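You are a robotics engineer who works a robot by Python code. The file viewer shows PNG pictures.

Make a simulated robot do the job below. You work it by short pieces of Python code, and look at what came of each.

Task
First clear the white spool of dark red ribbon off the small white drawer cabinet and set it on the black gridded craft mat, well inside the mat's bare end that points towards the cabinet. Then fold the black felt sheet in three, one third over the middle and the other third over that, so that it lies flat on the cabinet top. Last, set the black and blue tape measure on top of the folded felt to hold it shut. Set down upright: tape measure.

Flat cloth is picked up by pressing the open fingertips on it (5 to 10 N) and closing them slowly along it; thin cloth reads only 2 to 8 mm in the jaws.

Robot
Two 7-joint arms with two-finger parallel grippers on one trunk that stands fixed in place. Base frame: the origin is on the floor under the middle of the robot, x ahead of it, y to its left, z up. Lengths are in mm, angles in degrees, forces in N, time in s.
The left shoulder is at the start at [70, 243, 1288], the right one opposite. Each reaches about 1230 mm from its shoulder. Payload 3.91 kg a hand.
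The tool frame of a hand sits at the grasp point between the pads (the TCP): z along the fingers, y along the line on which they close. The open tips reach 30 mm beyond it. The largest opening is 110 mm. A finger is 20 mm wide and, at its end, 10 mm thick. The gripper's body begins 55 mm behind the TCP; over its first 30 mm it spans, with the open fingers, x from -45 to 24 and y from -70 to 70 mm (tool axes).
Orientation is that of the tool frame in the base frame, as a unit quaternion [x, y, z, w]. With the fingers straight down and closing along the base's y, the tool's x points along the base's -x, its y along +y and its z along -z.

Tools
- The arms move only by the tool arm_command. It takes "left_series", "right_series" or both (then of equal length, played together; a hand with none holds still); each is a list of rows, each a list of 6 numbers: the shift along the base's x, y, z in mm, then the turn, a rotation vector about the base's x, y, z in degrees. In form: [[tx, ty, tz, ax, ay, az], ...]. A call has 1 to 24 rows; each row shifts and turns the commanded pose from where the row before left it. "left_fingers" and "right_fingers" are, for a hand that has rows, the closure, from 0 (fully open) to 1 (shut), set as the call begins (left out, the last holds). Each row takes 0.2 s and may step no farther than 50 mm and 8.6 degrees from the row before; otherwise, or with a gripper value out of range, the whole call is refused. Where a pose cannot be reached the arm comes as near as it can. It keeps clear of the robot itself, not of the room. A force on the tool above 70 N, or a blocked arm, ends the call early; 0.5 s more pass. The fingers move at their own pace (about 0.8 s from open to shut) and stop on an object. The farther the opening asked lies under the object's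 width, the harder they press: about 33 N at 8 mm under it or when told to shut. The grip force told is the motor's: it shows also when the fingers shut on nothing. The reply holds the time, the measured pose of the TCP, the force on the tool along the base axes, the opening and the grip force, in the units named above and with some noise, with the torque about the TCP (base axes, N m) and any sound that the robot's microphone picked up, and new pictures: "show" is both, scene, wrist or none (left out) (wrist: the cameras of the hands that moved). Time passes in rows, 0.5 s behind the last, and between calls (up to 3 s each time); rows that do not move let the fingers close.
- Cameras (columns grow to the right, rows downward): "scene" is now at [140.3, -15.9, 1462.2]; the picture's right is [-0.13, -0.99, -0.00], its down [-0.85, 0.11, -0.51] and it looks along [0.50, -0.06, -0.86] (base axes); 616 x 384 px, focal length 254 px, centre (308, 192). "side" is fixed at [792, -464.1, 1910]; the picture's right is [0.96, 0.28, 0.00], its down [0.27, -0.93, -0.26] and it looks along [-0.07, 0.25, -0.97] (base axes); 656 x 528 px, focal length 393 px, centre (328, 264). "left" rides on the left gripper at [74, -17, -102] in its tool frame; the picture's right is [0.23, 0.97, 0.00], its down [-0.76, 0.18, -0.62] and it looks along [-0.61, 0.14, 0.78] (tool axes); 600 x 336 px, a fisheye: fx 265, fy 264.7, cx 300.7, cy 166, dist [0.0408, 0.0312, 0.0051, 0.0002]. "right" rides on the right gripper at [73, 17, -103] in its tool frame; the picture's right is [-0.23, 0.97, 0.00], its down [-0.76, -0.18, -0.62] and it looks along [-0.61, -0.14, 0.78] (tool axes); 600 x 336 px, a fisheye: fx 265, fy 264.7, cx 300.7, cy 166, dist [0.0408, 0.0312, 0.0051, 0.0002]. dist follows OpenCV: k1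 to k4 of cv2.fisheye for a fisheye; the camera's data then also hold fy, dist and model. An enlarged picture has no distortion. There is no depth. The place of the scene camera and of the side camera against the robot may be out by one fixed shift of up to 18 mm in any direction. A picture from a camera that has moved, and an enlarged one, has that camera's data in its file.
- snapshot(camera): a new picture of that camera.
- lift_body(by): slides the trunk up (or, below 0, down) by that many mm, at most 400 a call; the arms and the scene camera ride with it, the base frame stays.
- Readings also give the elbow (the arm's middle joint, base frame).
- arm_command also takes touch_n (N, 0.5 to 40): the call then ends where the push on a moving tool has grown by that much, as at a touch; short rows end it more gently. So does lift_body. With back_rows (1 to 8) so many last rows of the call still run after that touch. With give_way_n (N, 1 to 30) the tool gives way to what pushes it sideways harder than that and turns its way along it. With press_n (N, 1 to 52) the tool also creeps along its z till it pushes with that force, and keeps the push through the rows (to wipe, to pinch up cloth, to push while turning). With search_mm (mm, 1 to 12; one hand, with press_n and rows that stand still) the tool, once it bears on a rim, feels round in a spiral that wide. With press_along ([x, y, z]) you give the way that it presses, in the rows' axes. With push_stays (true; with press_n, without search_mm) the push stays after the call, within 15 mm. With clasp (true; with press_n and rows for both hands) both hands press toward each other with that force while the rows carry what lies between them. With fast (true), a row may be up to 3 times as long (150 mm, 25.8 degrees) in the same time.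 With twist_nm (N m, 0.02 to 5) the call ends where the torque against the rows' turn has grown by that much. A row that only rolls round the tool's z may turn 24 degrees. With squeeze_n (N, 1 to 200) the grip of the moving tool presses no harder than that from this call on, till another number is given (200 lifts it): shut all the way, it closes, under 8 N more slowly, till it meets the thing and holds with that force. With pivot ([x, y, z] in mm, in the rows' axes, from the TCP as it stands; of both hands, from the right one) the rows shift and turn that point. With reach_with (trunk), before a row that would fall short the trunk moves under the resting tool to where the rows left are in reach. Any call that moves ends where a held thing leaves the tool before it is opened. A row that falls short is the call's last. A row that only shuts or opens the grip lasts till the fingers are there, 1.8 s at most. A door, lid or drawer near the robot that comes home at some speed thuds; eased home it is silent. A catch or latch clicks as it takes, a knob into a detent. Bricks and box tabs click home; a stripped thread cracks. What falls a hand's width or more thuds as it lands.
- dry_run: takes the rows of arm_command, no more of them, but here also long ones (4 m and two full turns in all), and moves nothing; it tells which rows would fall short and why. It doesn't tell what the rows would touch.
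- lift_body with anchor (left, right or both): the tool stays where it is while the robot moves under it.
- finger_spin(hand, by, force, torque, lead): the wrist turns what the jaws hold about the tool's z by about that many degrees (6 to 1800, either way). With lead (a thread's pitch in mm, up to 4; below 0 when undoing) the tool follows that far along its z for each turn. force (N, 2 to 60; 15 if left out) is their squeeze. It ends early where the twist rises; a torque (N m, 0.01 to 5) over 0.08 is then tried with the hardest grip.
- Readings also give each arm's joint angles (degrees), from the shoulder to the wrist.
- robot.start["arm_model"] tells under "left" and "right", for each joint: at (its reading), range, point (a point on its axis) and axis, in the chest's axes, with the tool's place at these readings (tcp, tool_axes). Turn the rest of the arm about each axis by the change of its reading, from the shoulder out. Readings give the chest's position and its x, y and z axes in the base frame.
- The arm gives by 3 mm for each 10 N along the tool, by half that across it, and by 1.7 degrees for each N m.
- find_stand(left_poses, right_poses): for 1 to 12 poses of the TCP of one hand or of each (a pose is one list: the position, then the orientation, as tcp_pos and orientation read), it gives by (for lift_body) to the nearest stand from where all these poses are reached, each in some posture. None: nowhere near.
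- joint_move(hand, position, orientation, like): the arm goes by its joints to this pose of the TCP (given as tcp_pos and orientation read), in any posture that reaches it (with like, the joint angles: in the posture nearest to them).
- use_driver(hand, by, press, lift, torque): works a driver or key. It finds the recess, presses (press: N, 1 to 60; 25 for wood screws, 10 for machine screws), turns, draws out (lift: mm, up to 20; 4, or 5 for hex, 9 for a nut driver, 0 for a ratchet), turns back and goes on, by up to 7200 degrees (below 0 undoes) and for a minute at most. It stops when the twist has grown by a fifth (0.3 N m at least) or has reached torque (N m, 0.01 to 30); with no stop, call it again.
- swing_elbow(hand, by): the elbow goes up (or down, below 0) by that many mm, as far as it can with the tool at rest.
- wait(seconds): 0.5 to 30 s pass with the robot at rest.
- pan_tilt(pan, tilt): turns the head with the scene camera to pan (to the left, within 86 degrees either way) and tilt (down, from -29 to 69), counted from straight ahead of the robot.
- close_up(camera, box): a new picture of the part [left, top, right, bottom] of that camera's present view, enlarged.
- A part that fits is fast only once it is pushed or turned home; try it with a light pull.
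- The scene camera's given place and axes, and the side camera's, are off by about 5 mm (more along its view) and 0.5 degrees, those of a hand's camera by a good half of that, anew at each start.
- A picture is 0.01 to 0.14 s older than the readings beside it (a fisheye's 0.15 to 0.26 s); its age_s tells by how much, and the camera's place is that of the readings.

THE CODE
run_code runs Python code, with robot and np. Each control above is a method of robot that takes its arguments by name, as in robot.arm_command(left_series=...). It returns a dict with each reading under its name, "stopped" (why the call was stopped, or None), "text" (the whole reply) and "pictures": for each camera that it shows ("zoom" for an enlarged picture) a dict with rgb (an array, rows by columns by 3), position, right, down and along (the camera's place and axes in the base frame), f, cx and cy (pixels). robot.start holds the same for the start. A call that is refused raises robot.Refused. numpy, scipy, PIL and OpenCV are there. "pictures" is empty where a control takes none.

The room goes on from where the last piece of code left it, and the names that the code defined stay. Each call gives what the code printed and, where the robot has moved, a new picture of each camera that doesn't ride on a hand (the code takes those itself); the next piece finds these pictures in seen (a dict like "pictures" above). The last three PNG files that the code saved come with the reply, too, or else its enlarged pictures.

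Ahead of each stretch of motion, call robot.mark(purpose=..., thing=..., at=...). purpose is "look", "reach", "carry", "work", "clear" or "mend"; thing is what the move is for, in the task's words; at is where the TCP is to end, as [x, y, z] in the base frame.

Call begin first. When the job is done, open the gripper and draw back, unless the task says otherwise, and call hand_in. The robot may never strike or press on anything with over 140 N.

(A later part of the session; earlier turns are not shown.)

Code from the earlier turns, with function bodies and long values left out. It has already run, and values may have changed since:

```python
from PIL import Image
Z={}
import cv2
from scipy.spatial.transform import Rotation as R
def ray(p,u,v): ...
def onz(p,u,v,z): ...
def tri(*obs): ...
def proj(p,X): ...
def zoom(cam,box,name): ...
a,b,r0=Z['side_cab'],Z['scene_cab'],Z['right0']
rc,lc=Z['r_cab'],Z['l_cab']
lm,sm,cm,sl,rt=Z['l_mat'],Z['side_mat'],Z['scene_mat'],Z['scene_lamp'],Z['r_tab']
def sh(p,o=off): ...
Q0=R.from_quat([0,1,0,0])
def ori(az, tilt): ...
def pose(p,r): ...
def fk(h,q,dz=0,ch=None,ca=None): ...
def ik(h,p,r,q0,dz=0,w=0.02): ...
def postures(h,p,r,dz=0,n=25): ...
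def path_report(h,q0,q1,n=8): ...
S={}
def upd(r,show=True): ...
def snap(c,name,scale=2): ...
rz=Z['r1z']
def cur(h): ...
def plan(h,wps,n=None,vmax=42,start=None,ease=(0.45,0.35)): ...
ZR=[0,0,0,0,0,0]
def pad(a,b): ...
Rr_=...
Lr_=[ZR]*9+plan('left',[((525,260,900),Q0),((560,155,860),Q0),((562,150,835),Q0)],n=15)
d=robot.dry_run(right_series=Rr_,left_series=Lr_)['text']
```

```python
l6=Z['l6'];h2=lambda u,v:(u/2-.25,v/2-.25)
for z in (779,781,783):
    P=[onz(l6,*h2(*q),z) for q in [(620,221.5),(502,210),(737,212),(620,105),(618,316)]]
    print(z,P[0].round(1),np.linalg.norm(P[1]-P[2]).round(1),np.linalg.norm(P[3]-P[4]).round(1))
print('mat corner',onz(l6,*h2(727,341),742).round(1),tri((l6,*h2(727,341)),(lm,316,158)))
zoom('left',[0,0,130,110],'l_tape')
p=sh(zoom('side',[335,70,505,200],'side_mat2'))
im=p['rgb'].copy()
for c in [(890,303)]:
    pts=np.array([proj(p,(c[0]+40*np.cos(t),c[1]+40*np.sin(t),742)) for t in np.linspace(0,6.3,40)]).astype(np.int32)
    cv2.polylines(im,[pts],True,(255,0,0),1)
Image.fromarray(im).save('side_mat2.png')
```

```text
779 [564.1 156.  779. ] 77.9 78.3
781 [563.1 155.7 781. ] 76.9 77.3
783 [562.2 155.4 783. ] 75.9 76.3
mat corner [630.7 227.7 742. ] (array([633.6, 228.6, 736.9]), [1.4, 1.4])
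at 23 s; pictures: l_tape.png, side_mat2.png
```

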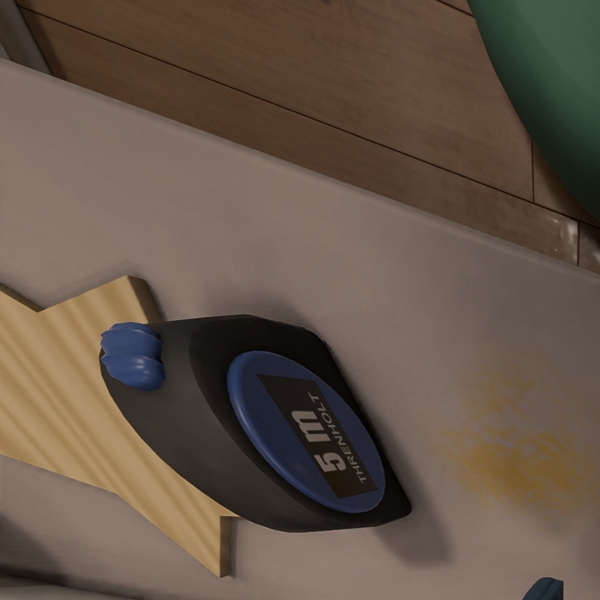

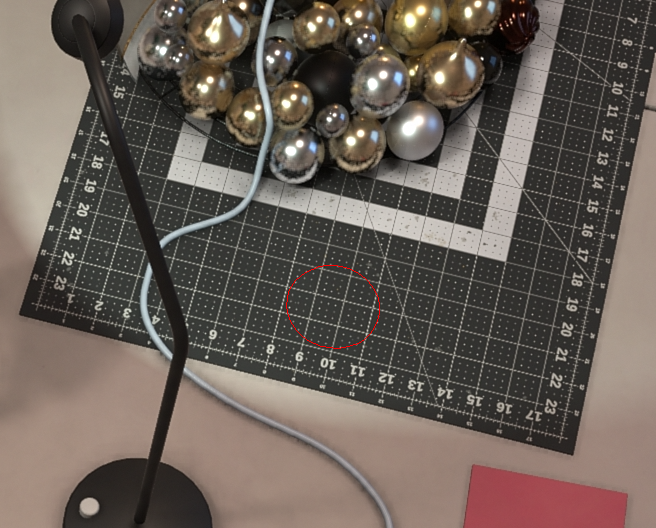

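```python
r=upd(robot.arm_command(left_series=plan('left',[((564,154.5,810),Q0),((564,154.5,774),Q0)],n=4)),False)
print(S['left_tcp_pos'],S['left_force'])
r=upd(robot.arm_command(left_series=[ZR]*3,left_fingers=0.5,squeeze_n=16))
snap('left','l7')
Lr_=plan('left',[((566,160,805),Q0),((610,250,825),Q0),((720,303,825),Q0),((870,310,815),Q0),((890,310,788),Q0)],vmax=38)
print(len(Lr_),robot.dry_run(left_series=Lr_)['text'])
```

```text
[562.4, 153.9, 773.3] [0.4, -0.6, -0.3]
t 26.6 stopped None
left [565.1, 153.5, 774.0] [-0.001, 1.0, 0.002, -0.001] [-0.3, 0.3, 1.5] 79.0 13.4 [58.9, 47.7, -92.5, 119.4, 58.4, -78.7, 75.5] [403.0, 617.5, 1083.5]
right [618.0, -569.1, 744.3] [0.707, -0.707, 0.002, -0.001] [0.2, 0.0, 0.0] 109.6 0.0 [47.1, 74.4, -77.8, 100.9, 71.8, -63.4, -60.3] [209.9, -753.7, 1172.1]
{"left joints allow a turn about the tool's z of": [260.0, -130.0], 'chest position': [9.2, -2.1, 1288.1]}
16 every row is in reach
at 27 s; pictures: scene, side, l7.png
```

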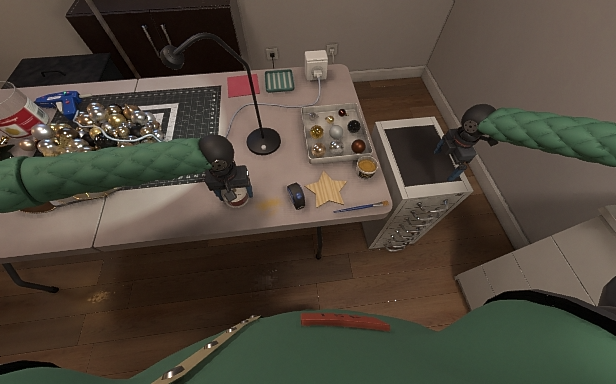

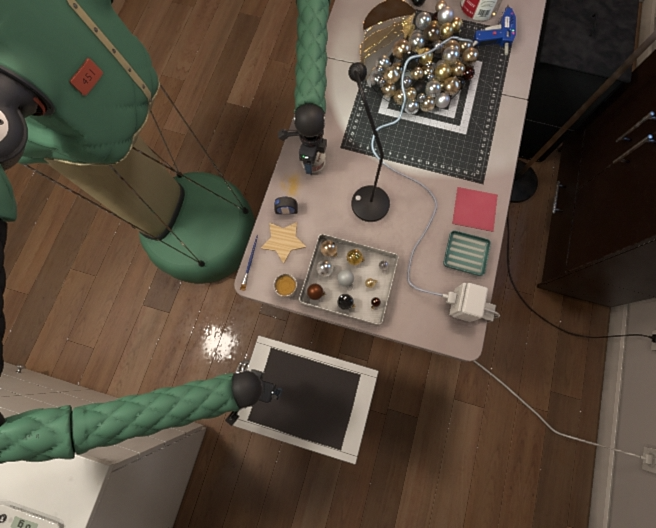

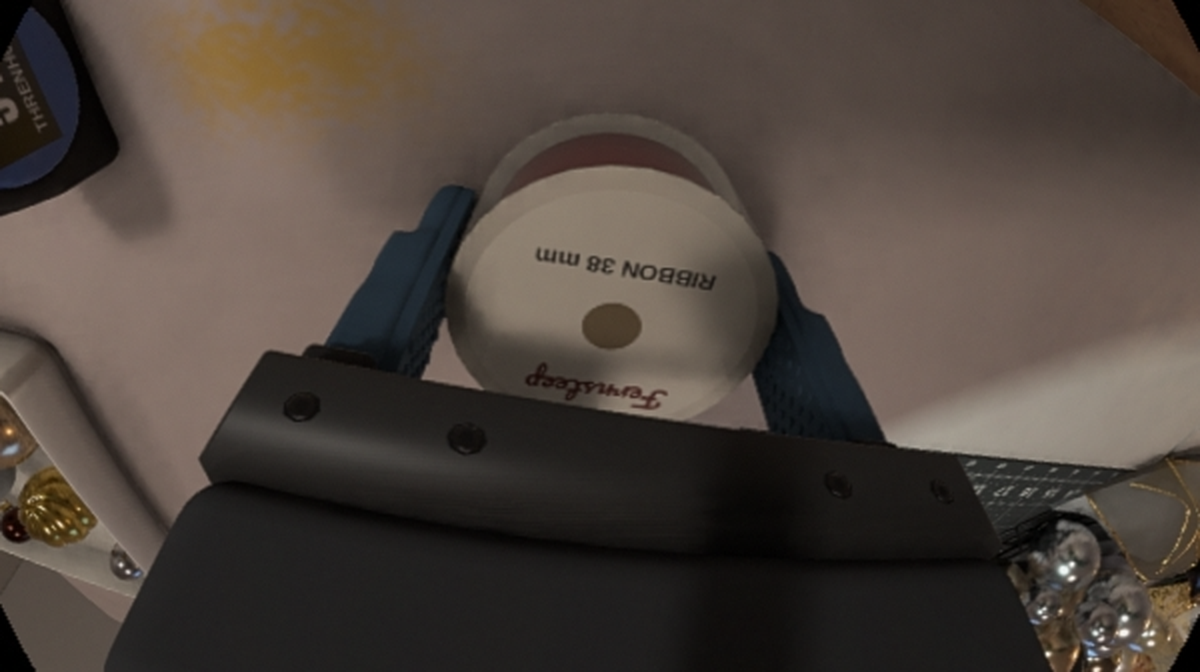

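```python
robot.mark(purpose='carry',thing='white spool of dark red ribbon',at=[890,310,776])
r=upd(robot.arm_command(left_series=Lr_))
snap('left','l8')
```

```text
t 30.3 stopped None
left [888.8, 310.5, 788.3] [-0.001, 1.0, 0.001, 0.002] [-0.3, -0.4, 0.8] 79.0 13.5 [67.3, 40.7, -86.1, 75.8, 75.4, -74.5, 36.5] [470.2, 567.6, 1126.7]
right [618.0, -569.1, 744.4] [0.707, -0.707, 0.002, -0.001] [-0.3, 0.5, -0.2] 109.6 0.2 [47.0, 74.6, -77.8, 101.1, 71.7, -63.2, -60.2] [205.2, -752.3, 1172.6]
{"left joints allow a turn about the tool's z of": [200.0, -140.0], 'chest position': [12.1, -2.1, 1287.6]}
at 30 s; pictures: scene, side, l8.png
```

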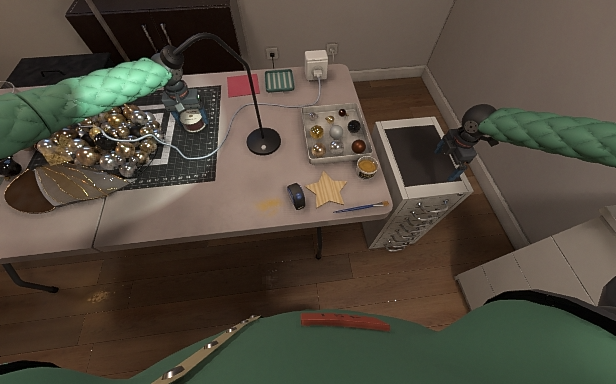

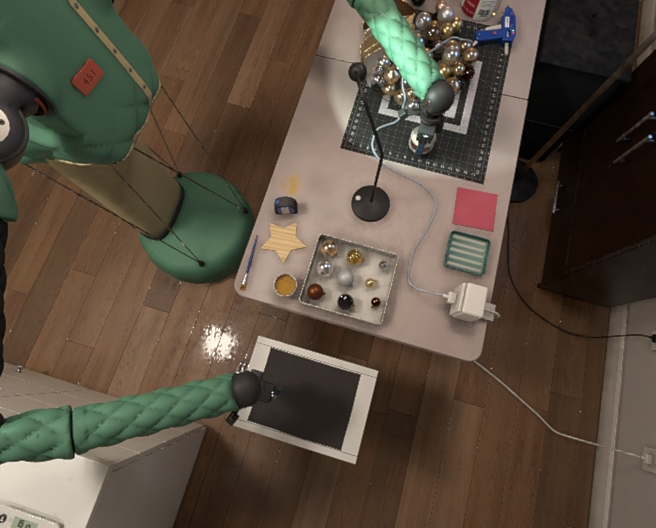

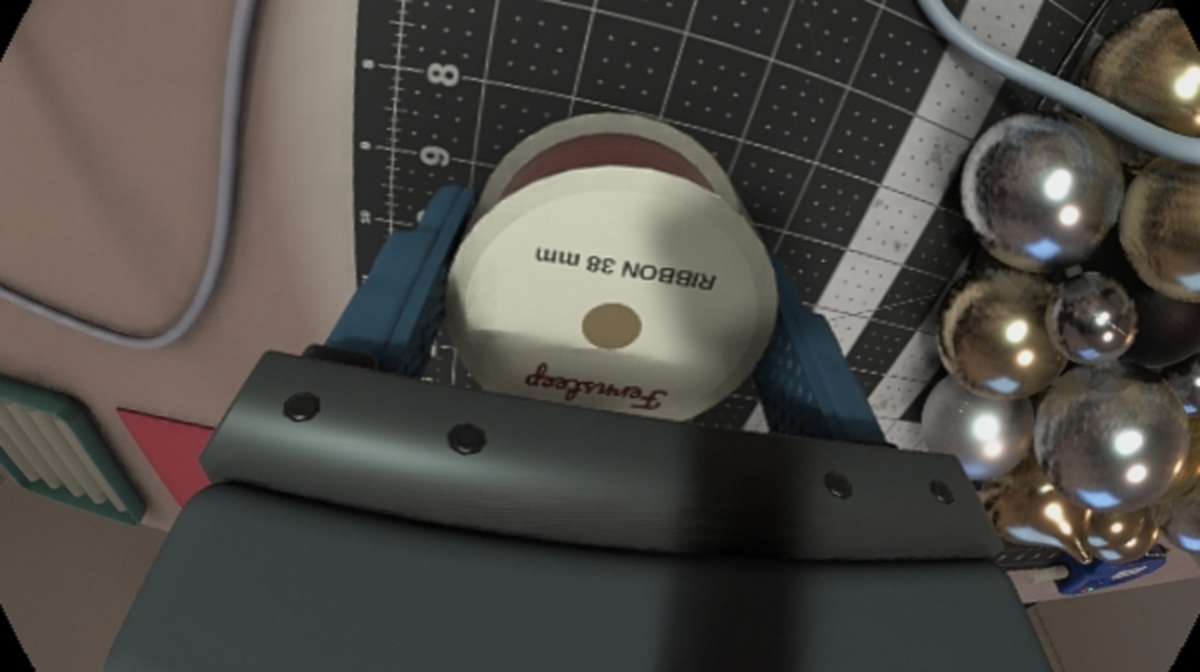

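```python
print([onz(Z['l8'],*h2(*q),740).round(0) for q in [(357,30),(355,200),(965,200)]])
r=upd(robot.arm_command(left_series=[[0.5,0,-4,0,0,0],[0.5,0,-4,0,0,0]]+[[0,0,-2,0,0,0]]*3,touch_n=2.0))
snap('left','l9')
```

```text
[array([844., 228., 740.]), array([898., 229., 740.]), array([848., 426., 740.])]
t 32.0 stopped stopped in row 5 (left hand): the force on the tool changed by as much as was asked; the commanded pose now lies on the row's line, as far along as the tool got
left [890.0, 309.8, 777.3] [-0.001, 1.0, 0.001, 0.001] [0.2, -0.5, -0.1] 79.0 13.4 [66.5, 40.2, -86.1, 74.7, 75.1, -73.9, 36.0] [469.7, 566.7, 1116.8]
right [618.0, -569.0, 744.3] [0.707, -0.707, 0.002, -0.001] [0.1, 0.2, 0.0] 109.6 0.0 [47.0, 74.5, -77.8, 101.1, 71.7, -63.3, -60.2] [211.1, -753.3, 1171.1]
{"left joints allow a turn about the tool's z of": [200.0, -140.0], 'chest position': [12.0, -2.2, 1287.6], 'stopped in row 5 (left hand)': "the force on the tool changed by as much as was asked; the commanded pose now lies on the row's line, as far along as the tool got"}
at 32 s; pictures: scene, side, l9.png
```

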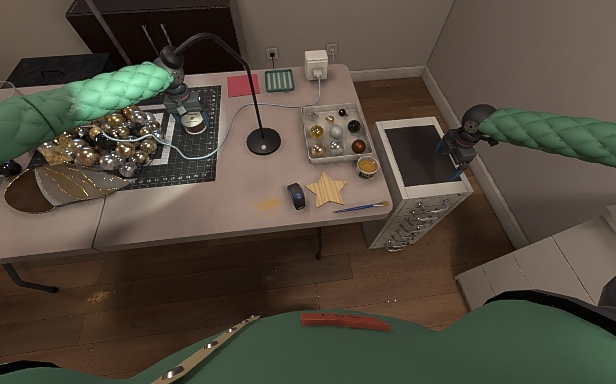

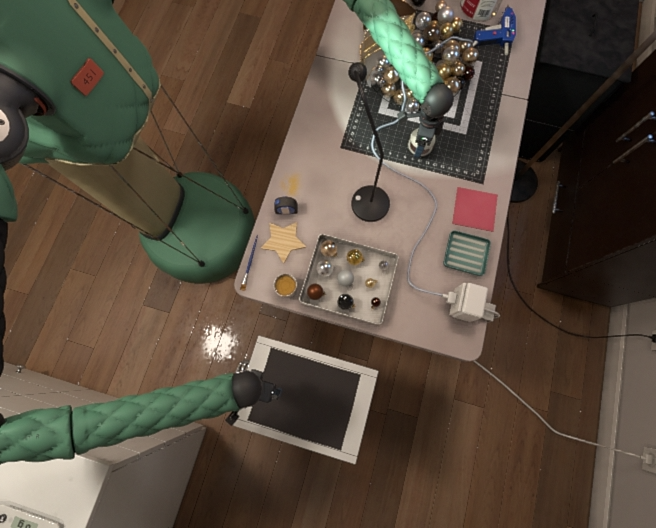

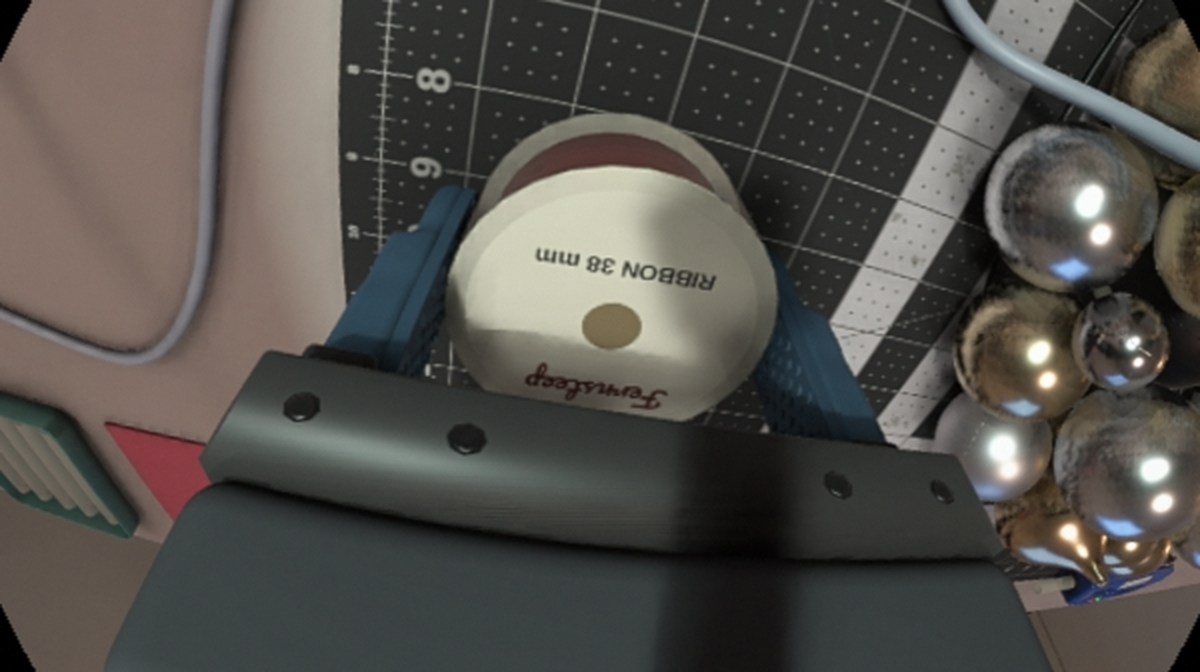

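```python
r6=Z['r6']
print([onz(r6,*h2(*q),624).round(1) for q in [(612,2),(645,165),(679,339),(50,111),(252,407)]])
print('NL',tri((r6,*h2(679,339)),(rc,431,107)),'FR',tri((r6,*h2(50,111)),(rz,142,499)),'FL',tri((r6,*h2(252,407)),(rz,481,440)))
Lr_=[ZR]*2+plan('left',[((888,310,830),Q0),((730,320,860),Q0),((540,370,880),Q0)],vmax=42)
Rr_=plan('right',[((620,-570,700),ori(90,0)),((620,-570,668),ori(90,0))],n=7)
Rr_=[ZR]*(len(Lr_)-7)+Rr_
robot.mark(purpose='clear',thing='white spool of dark red ribbon',at=[540,370,880])
r=upd(robot.arm_command(left_series=Lr_,right_series=Rr_,left_fingers=0.0,right_fingers=0.63))
snap('right','r7');zoom('side',[335,70,505,200],'side_mat3')
```

```text
[array([ 600.2, -629.5,  624. ]), array([ 601.3, -558.4,  624. ]), array([ 601.2, -457.3,  624. ]), array([ 896.4, -686.2,  624. ]), array([ 898.2, -460.9,  624. ])]
NL (array([ 599.5, -453.1,  618.2]), [1.8, 1.8]) FR (array([ 895.8, -685.8,  623.4]), [1.0, 1.0]) FL (array([ 903.2, -455.6,  618.3]), [2.2, 2.2])
t 39.3 stopped None
left [539.3, 371.5, 879.5] [0.003, 1.0, -0.004, 0.0] [-0.7, -0.3, -0.1] 109.9 0.1 [62.7, 74.2, -87.2, 127.8, 69.2, -75.7, 55.6] [232.4, 750.4, 1205.9]
right [620.0, -569.9, 667.9] [-0.707, 0.707, 0.003, -0.001] [-0.5, -0.1, 0.0] 40.6 0.0 [43.3, 69.7, -78.6, 93.9, 70.3, -58.8, -62.0] [227.7, -736.4, 1131.1]
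{"left joints allow a turn about the tool's z of": [230.0, -120.0], "right joints allow a turn about the tool's z of": [240.0, -110.0], 'chest position': [8.1, -0.5, 1286.9]}
at 39 s; pictures: scene, side, r7.png, side_mat3.png
```

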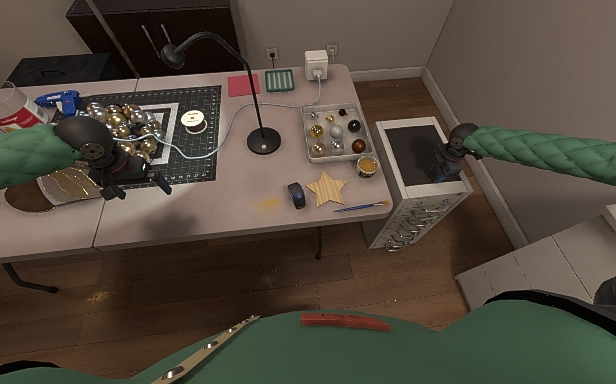

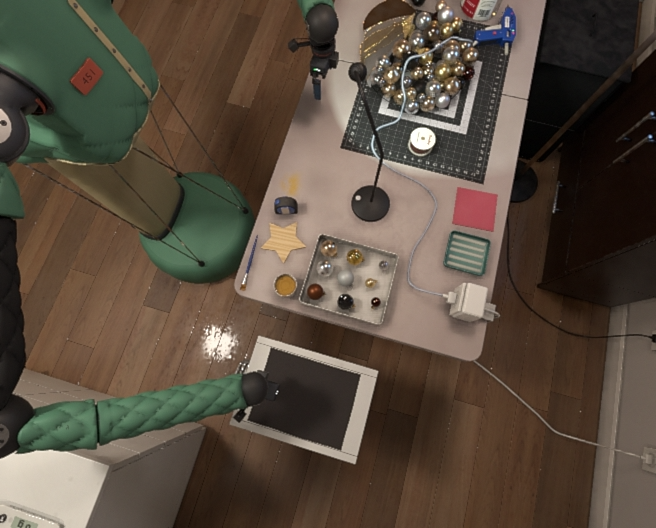

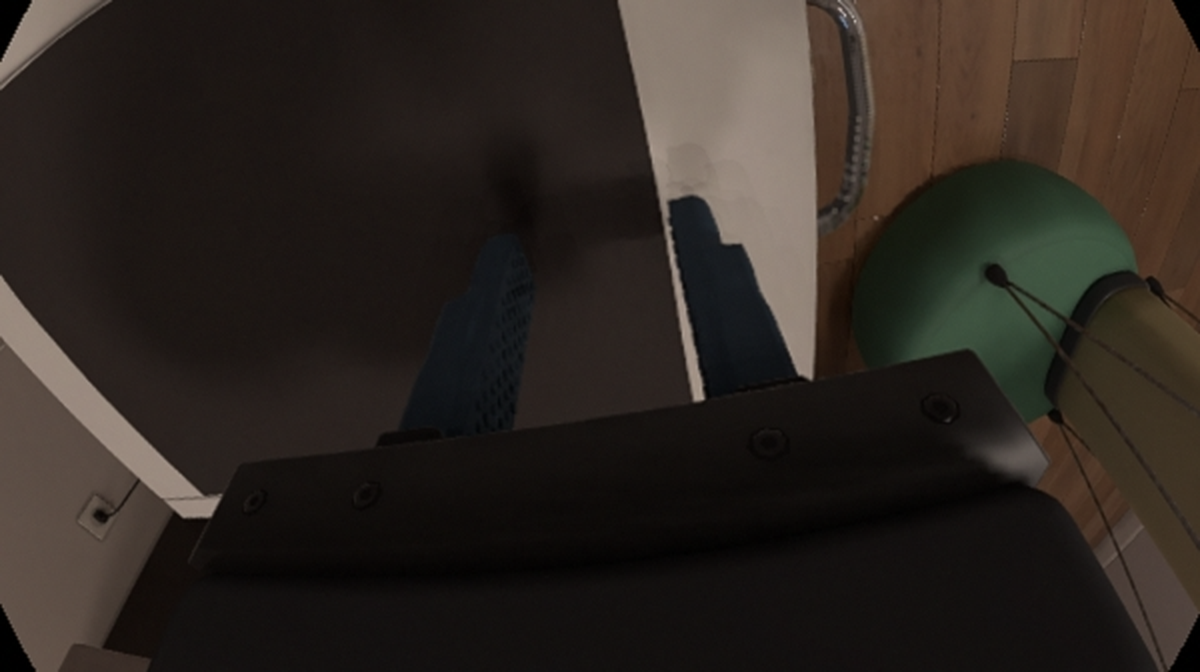

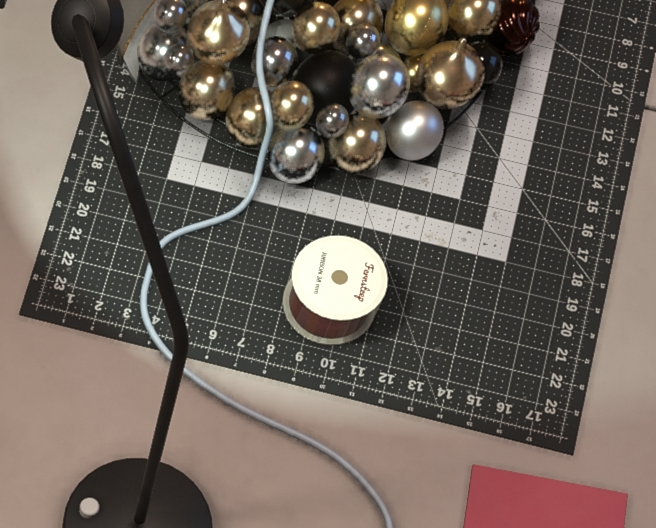

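```python
r7=Z['r7']
E=[onz(r7,*h2(*q),624).round(1) for q in [(617,2),(650,165),(664,230),(694,400)]];print(E)
print('tip',[onz(r7,*h2(*q),638).round(1) for q in [(670,199),(705,198),(518,236),(490,238)]])
ex=np.mean([e[0] for e in E[1:3]]);tx=ex+7+20.3
robot.mark(purpose='reach',thing='black felt sheet',at=[round(tx),-570,653])
dx=tx-S['right_tcp_pos'][0]
r=upd(robot.arm_command(right_series=[[dx/2,0,-3,0,0,0],[dx/2,0,-4,0,0,0]]+[[0,0,-2.5,0,0,0]]*6,touch_n=3))
snap('right','r8')
```

```text
[array([ 600. , -635.5,  624. ]), array([ 600.6, -589.4,  624. ]), array([ 600.3, -567.7,  624. ]), array([ 600.4, -491.5,  624. ])]
tip [array([ 597.3, -584.1,  638. ]), array([ 588. , -582.5,  638. ]), array([ 640.3, -582.8,  638. ]), array([ 648.2, -584.2,  638. ])]
t 41.4 stopped stopped in row 8 (right hand): the force on the tool changed by as much as was asked; the commanded pose now lies on the row's line, as far along as the tool got
left [539.4, 371.1, 879.6] [0.003, 1.0, -0.004, 0.0] [-0.6, 0.6, 0.3] 109.9 0.1 [62.5, 74.1, -87.3, 127.7, 68.9, -75.5, 55.6] [235.4, 752.5, 1204.6]
right [626.7, -568.7, 651.0] [-0.707, 0.707, 0.003, -0.001] [-0.2, 0.1, 1.2] 40.6 0.1 [43.2, 67.9, -79.3, 91.3, 70.2, -57.7, -62.5] [235.9, -728.5, 1123.2]
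{"right joints allow a turn about the tool's z of": [240.0, -110.0], 'chest position': [7.4, -0.7, 1288.3], 'stopped in row 8 (right hand)': "the force on the tool changed by as much as was asked; the commanded pose now lies on the row's line, as far along as the tool got"}
at 41 s; pictures: scene, side, r8.png
```

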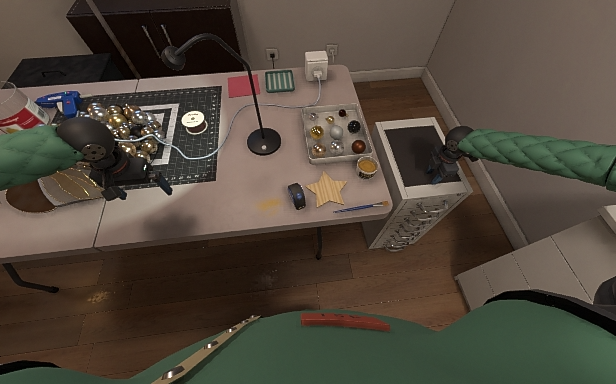

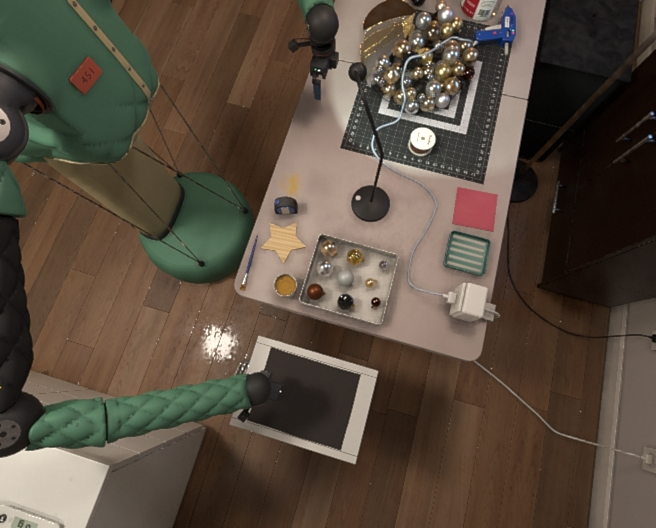

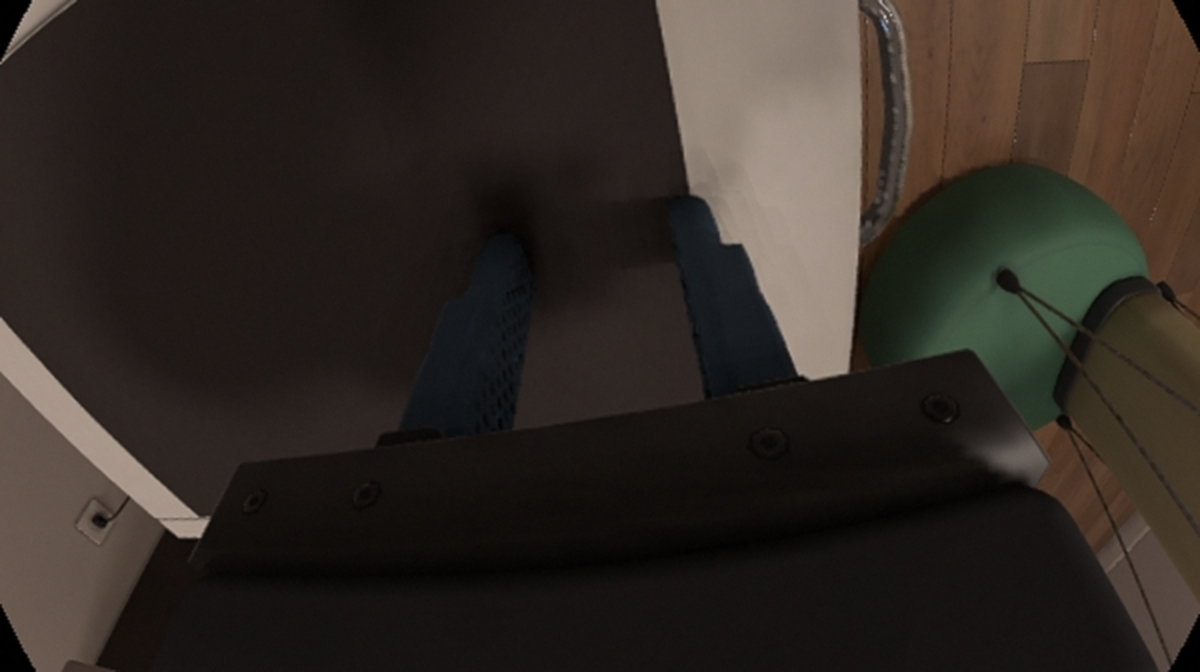

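```python
robot.mark(purpose='work',thing='black felt sheet',at=[627,-569,650])
r=upd(robot.arm_command(right_series=[ZR]*3,press_n=7,push_stays=True),False);print(S['right_tcp_pos'],S['right_force'],r['text'][-300:])
r=upd(robot.arm_command(right_series=[ZR]*7,press_n=7,right_fingers=1.0,squeeze_n=7.5))
snap('right','r9');zoom('scene',[350,105,490,215],'sc9');zoom('side',[215,320,395,475],'sd9')
```

```text
[626.7, -568.7, 650.9] [0.3, 0.2, 5.6] 0.1, -57.6, -62.6]
right_elbow: [235.9, -728.5, 1123.2]
right joints allow a turn about the tool's z of: [240.0, -110.0]
trunk travel left (down, up): [-733.0, 207.0]
chest position: [7.7, -0.3, 1289.2]
chest axes: [[1.0, 0.0, -0.006], [0.0, 1.0, 0.0], [0.006, 0.0, 1.0]]
head pan, tilt: [-7.5, 59.0]
t 46.3 stopped None
left [539.3, 371.5, 879.6] [0.003, 1.0, -0.004, 0.0] [1.0, -0.2, -0.3] 109.9 0.1 [62.5, 74.1, -87.3, 127.6, 69.0, -75.5, 55.6] [235.4, 752.5, 1204.6]
right [626.9, -568.5, 650.9] [-0.707, 0.708, -0.001, 0.001] [-0.6, 0.1, 7.2] 2.5 5.6 [43.0, 67.9, -79.1, 91.3, 69.9, -57.5, -62.4] [235.9, -728.5, 1123.2]
{"right joints allow a turn about the tool's z of": [240.0, -110.0], 'chest position': [7.8, -0.3, 1289.1]}
at 46 s; pictures: scene, side, r9.png, sc9.png, sd9.png
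```

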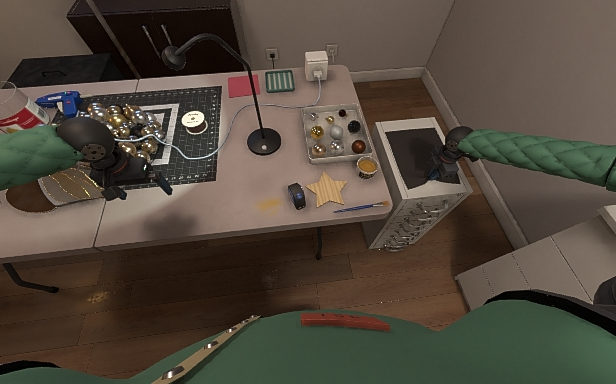

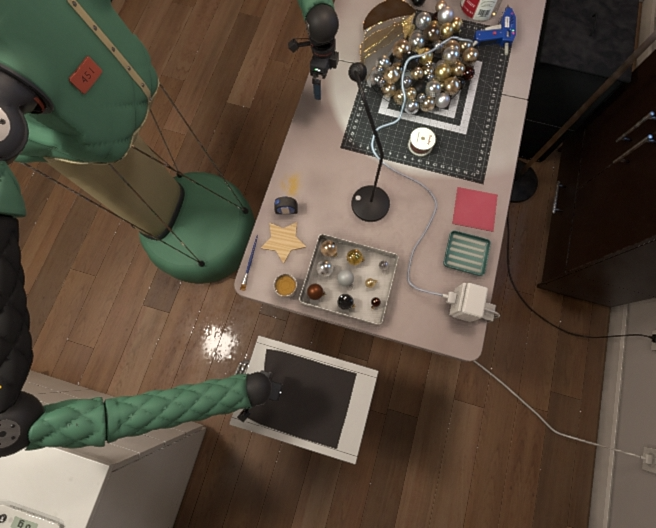

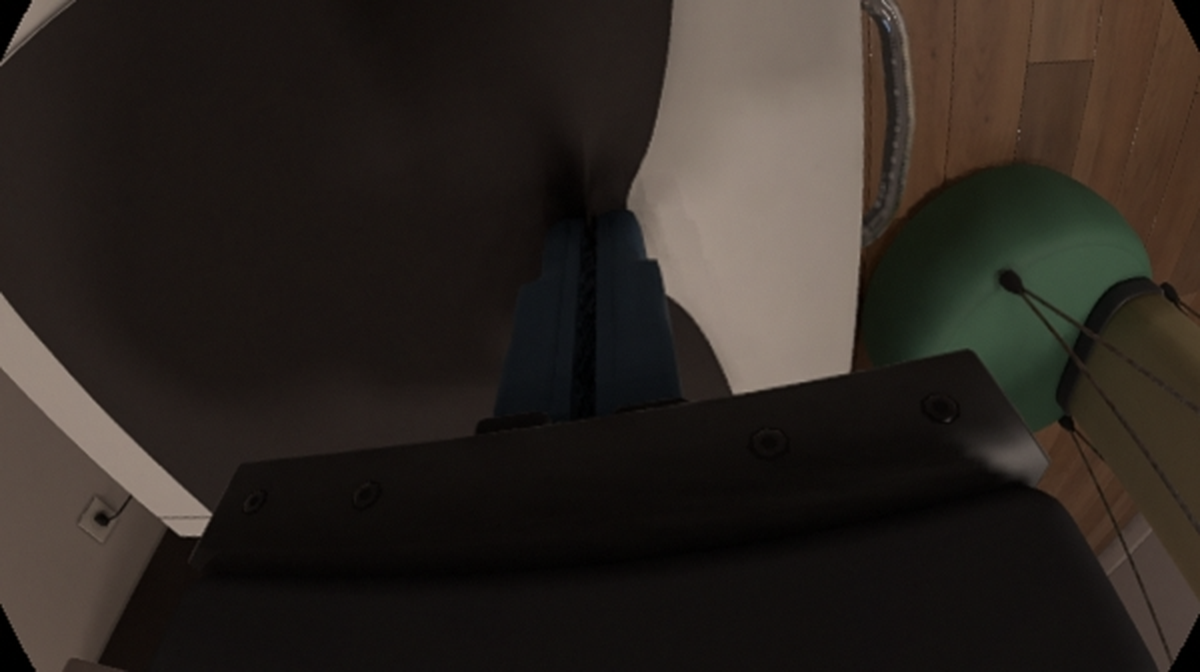

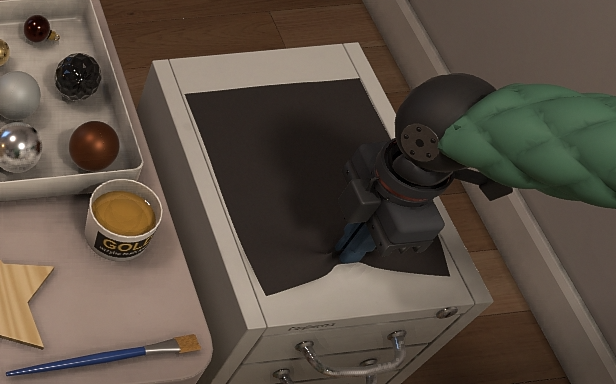

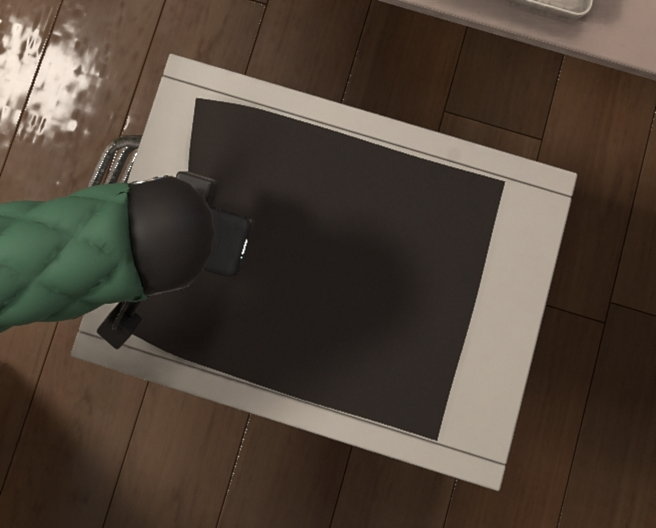

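```python
def bright(name,g=0.5,gain=1.0):
    im=Z[name]['rgb'].astype(float)/255
    lo=np.percentile(im,0.5);im=np.clip((im-lo)*gain,0,1)**g
    Image.fromarray((im*255).astype(np.uint8)).save(name+'.png')
zoom('right',[235,50,355,200],'r9z');bright('r9z',0.6,3)
zoom('scene',[400,150,470,195],'sc9z');bright('sc9z',0.6,2)
# side camera on the cabinet top: fit to base by the first felt corners
def sidexy(p,u,v,z=621): 
    return (onz(p,u,v,z+10.5)+SOFF)[:2]
SOFF=np.zeros(3)
ref={(211,93):(600,-455),(518,185):(898,-456.5),(452,444):(897,-686),(132,342):(599,-684.5)}
D=[np.array(v)-sidexy(a,*k) for k,v in ref.items()];print(np.round(D,1));SOFF=np.r_[np.mean(D,0),0]
print([sidexy(Z['sd9'],*q).round(1) for q in [(196,98),(504,181),(438,440)]])
```

```text
[[ 1.9 -4.6]
 [ 2.9 -5. ]
 [ 1.8 -7.1]
 [ 0.9 -7.5]]
[array([ 588. , -464.7]), array([ 883.7, -457.7]), array([ 884.4, -685.3])]
at 46 s; pictures: r9z.png, sc9z.png
```

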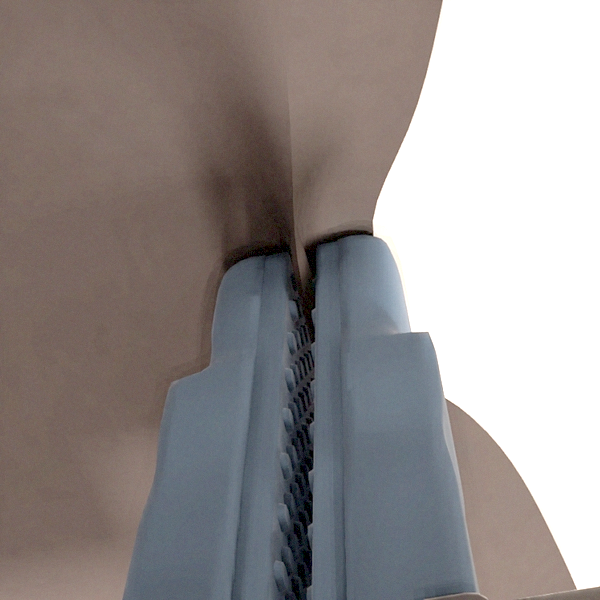

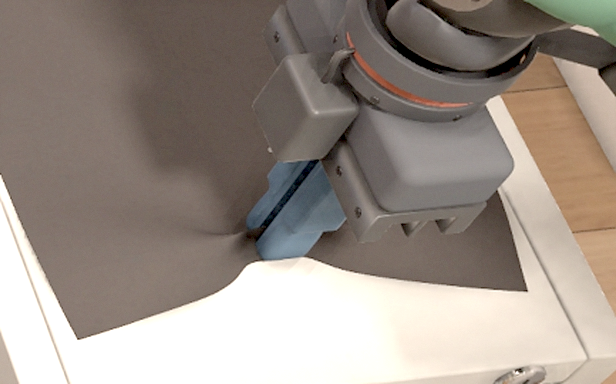

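```python
def lean(th,yaw=90): return R.from_euler('y',th,degrees=True)*ori(yaw,0)
def tipwp(x,y,z,th,yaw=90):
    r=lean(th,yaw);return (np.array([x,y,z])-30*r.apply([0,0,1]),r)
def tip():
    p,r=cur('right');return (p+30*r.apply([0,0,1])).round(1)
def look(n,box=[160,0,440,250]):
    zoom('scene',[355,105,485,205],'sc'+n);bright('sc'+n,0.6,1.8)
    zoom('side',[215,320,395,475],'sd'+n);bright('sd'+n,0.6,1.5)
    p=robot.snapshot(camera='right')['pictures']['right'];Z['r'+n]=p
    im=(np.clip(p['rgb']/255*2.2,0,1)**0.65*255).astype(np.uint8)
    Image.fromarray(im).resize((1200,672),Image.LANCZOS).save('r'+n+'.png')
rows=[ZR]+plan('right',[tipwp(629,-569,645,0),tipwp(648,-570,676,7),tipwp(682,-570,690,16)],n=9)
robot.mark(purpose='work',thing='black felt sheet',at=[765,-570,660])
r=upd(robot.arm_command(right_series=rows,squeeze_n=22));print(tip())
look('10')
```

```text
t 48.8 stopped None
left [539.2, 371.3, 879.8] [0.003, 1.0, -0.004, 0.0] [-0.2, 0.5, 0.1] 109.9 0.0 [62.5, 74.2, -87.3, 127.8, 68.9, -75.5, 55.7] [231.7, 752.6, 1206.7]
right [689.9, -571.4, 715.8] [-0.7, 0.701, 0.1, -0.099] [1.3, -0.7, 0.6] 2.5 18.8 [51.2, 61.5, -77.0, 81.4, 80.5, -81.1, -70.5] [299.3, -697.6, 1115.9]
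{"right joints allow a turn about the tool's z of": [240.0, -100.0], 'chest position': [9.8, -1.1, 1290.4]}
[ 681.5 -571.4  687. ]
at 49 s; pictures: scene, side, sc10.png, sd10.png, r10.png
```

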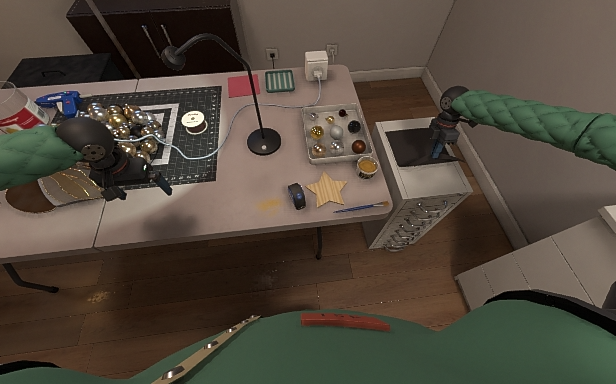

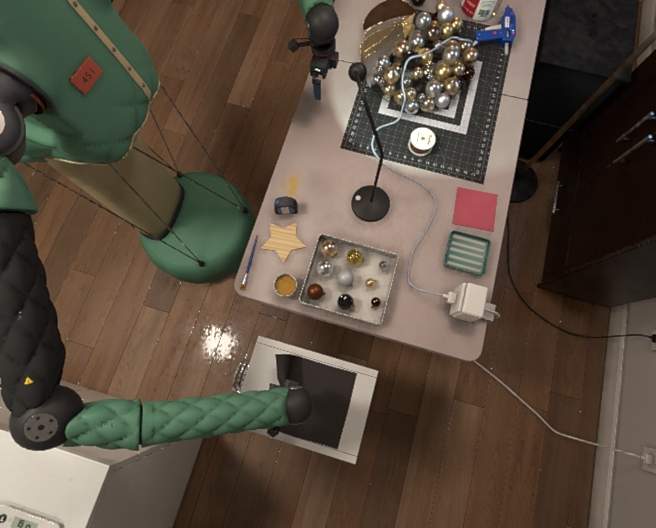

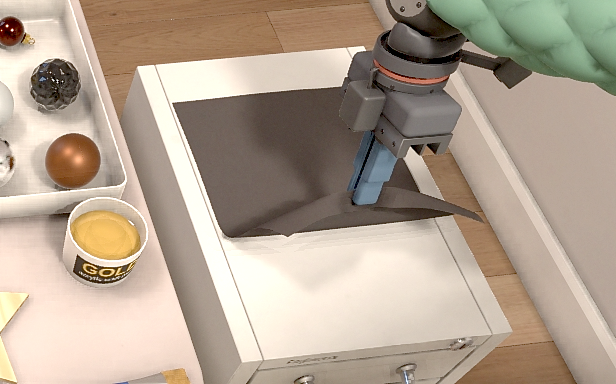

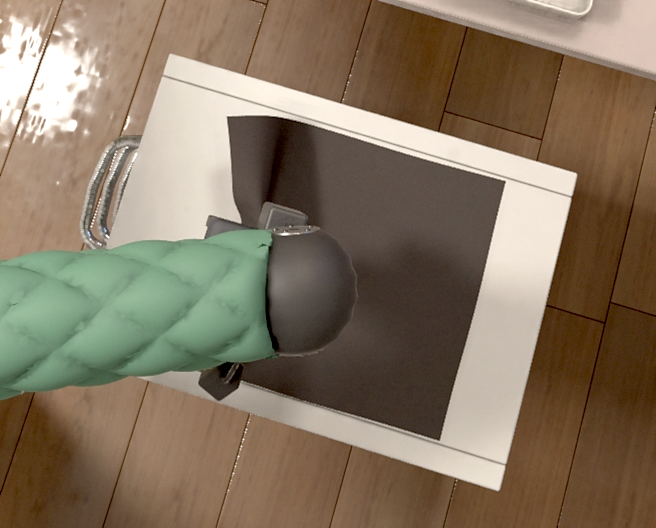

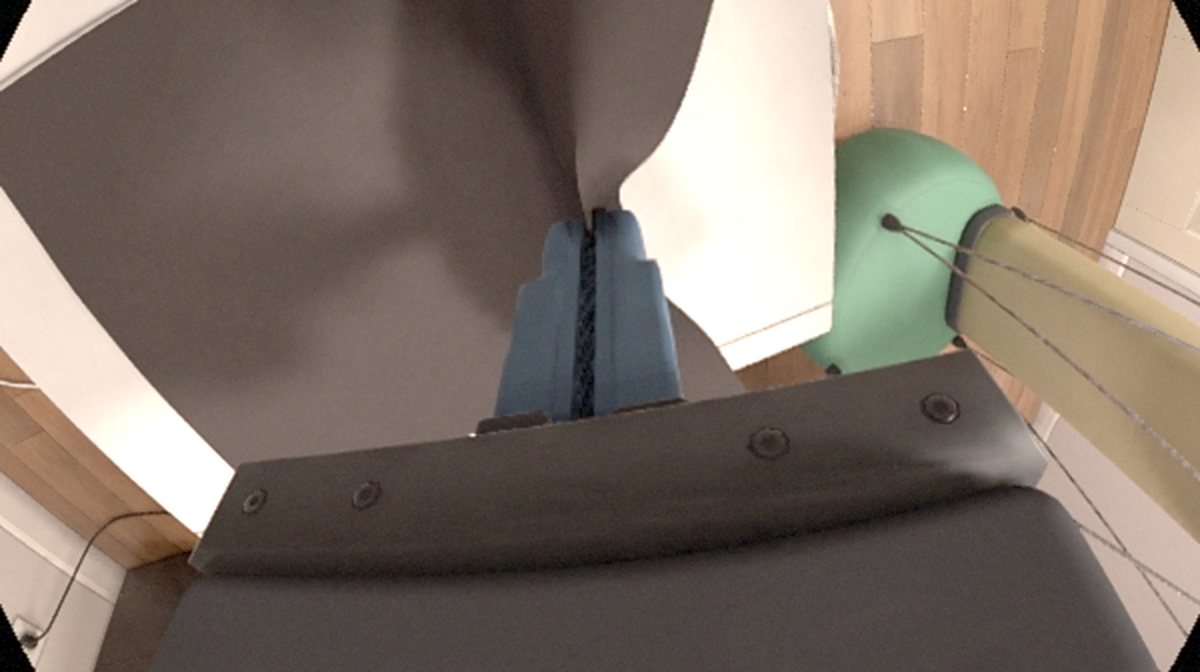

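```python
rows=plan('right',[tipwp(715,-570,680,26),tipwp(740,-570,660,34),tipwp(750,-570,642,38)],n=9)
d=robot.dry_run(right_series=rows)['text'];print(d)
if 'every row' in d:
    r=upd(robot.arm_command(right_series=rows));print(tip())
    look('11')
```

```text
every row is in reach
t 52.2 stopped None
left [539.4, 371.8, 879.4] [0.003, 1.0, -0.004, 0.0] [-0.3, -0.9, -0.4] 109.9 0.0 [62.4, 74.2, -87.2, 127.9, 68.8, -75.5, 55.7] [231.7, 752.6, 1206.7]
right [770.3, -570.5, 665.2] [0.669, -0.667, -0.232, 0.232] [0.0, 0.5, 0.4] 2.5 18.6 [56.2, 40.4, -80.1, 44.5, 83.1, -100.8, -86.5] [434.3, -562.7, 1053.4]
{"right joints allow a turn about the tool's z of": [260.0, -80.0], 'chest position': [11.6, -0.2, 1289.3]}
[ 751.7 -570.5  641.7]
at 52 s; pictures: scene, side, sc11.png, sd11.png, r11.png
```

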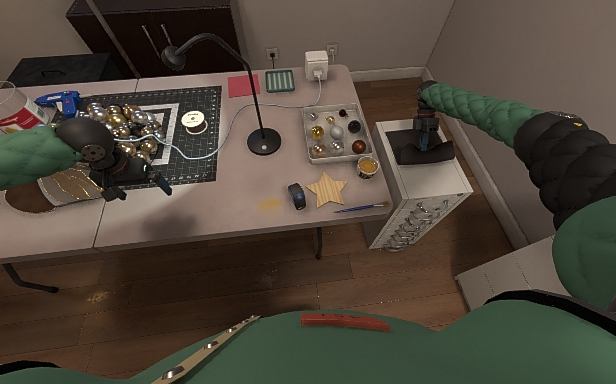

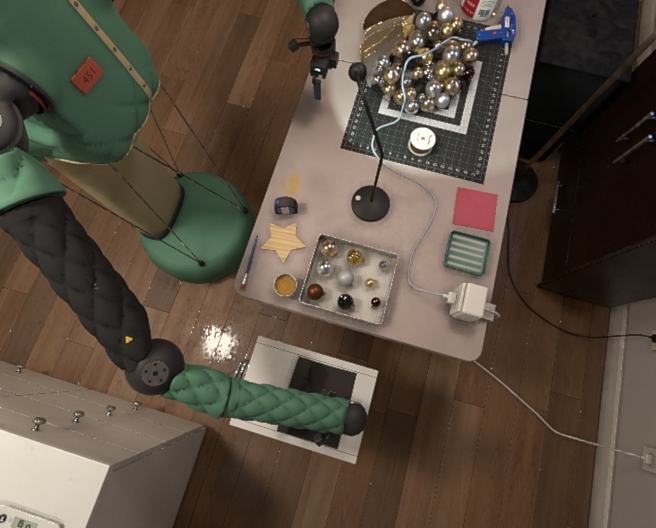

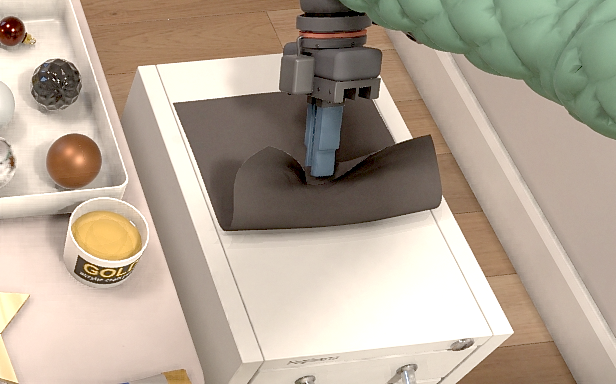

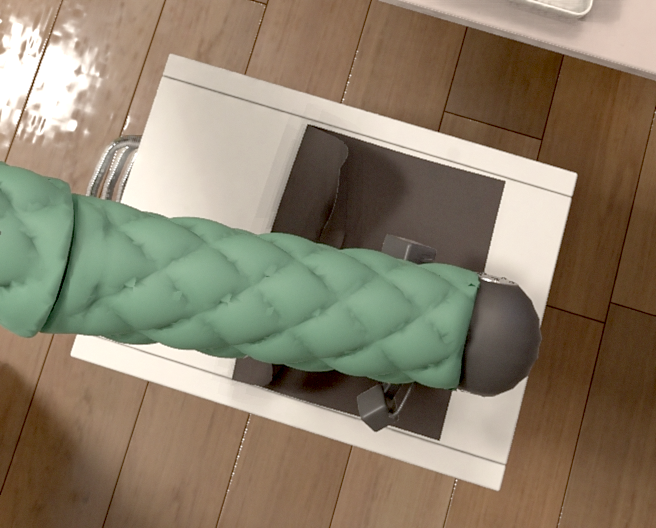

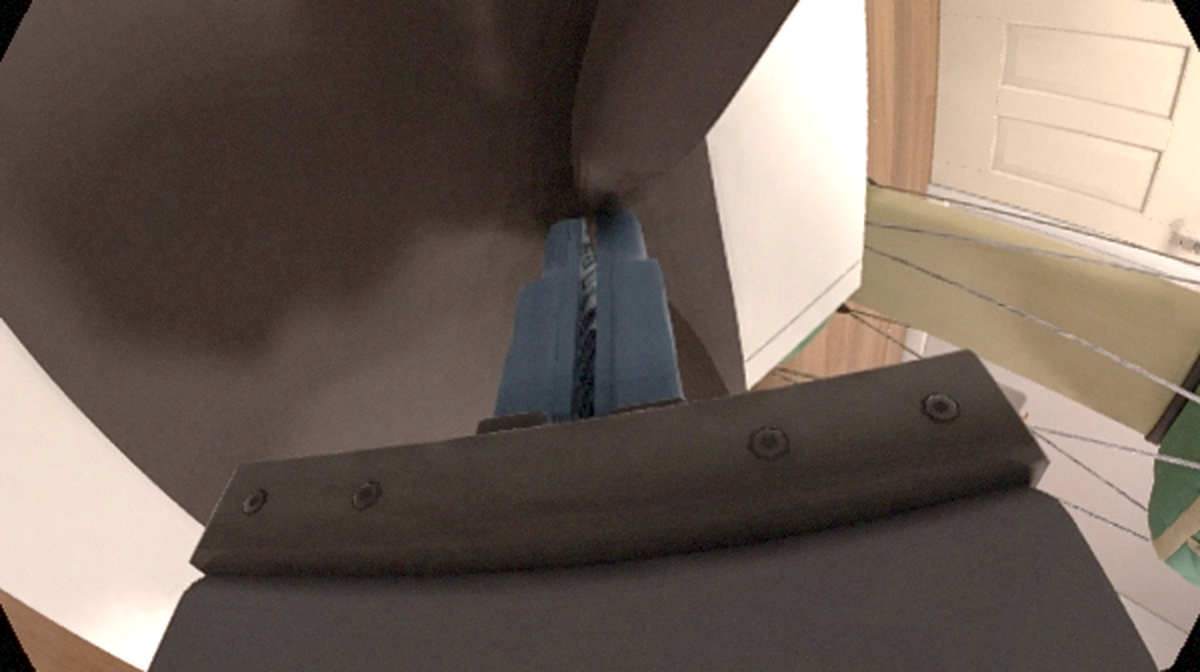

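```python
pa=zoom('side',[285,345,335,395],'sdA');bright('sdA',0.6,2.2)
pb=zoom('scene',[385,132,425,170],'scA');bright('scA',0.6,2.5)
pc=zoom('scene',[420,132,462,170],'scB');bright('scB',0.6,2.5)
def corr(p,cam):
    return sh(p,np.array([1.9,-6.0,-10.5]) if cam=='side' else SCO)
SCO=np.array([-3,-5,-8.])
s=Z['sc11']
print('far corners by scene',[onz(corr(s,'scene'),*q,621).round(1) for q in [(173,103),(137,67),(252,365),(513,334)]])
print('by side',[onz(corr(Z['sd11'],'side'),*q,621).round(1) for q in [(504,181),(577,173),(169,54),(71,355),(307,124),(270,232),(234,379)]])
```

```text
far corners by scene [array([ 888.2, -460.1,  621. ]), array([ 949.7, -434.1,  621. ]), array([ 542.5, -438.7,  621. ]), array([ 542.6, -708.1,  621. ])]
by side [array([ 883.7, -457.6,  621. ]), array([ 946.5, -432.3,  621. ]), array([ 550.8, -433.1,  621. ]), array([ 551.3, -708.2,  621. ]), array([ 694.6, -458.7,  621. ]), array([ 690.3, -559.6,  621. ]), array([ 697. , -687.1,  621. ])]
at 52 s; pictures: sdA.png, scA.png, scB.png
```

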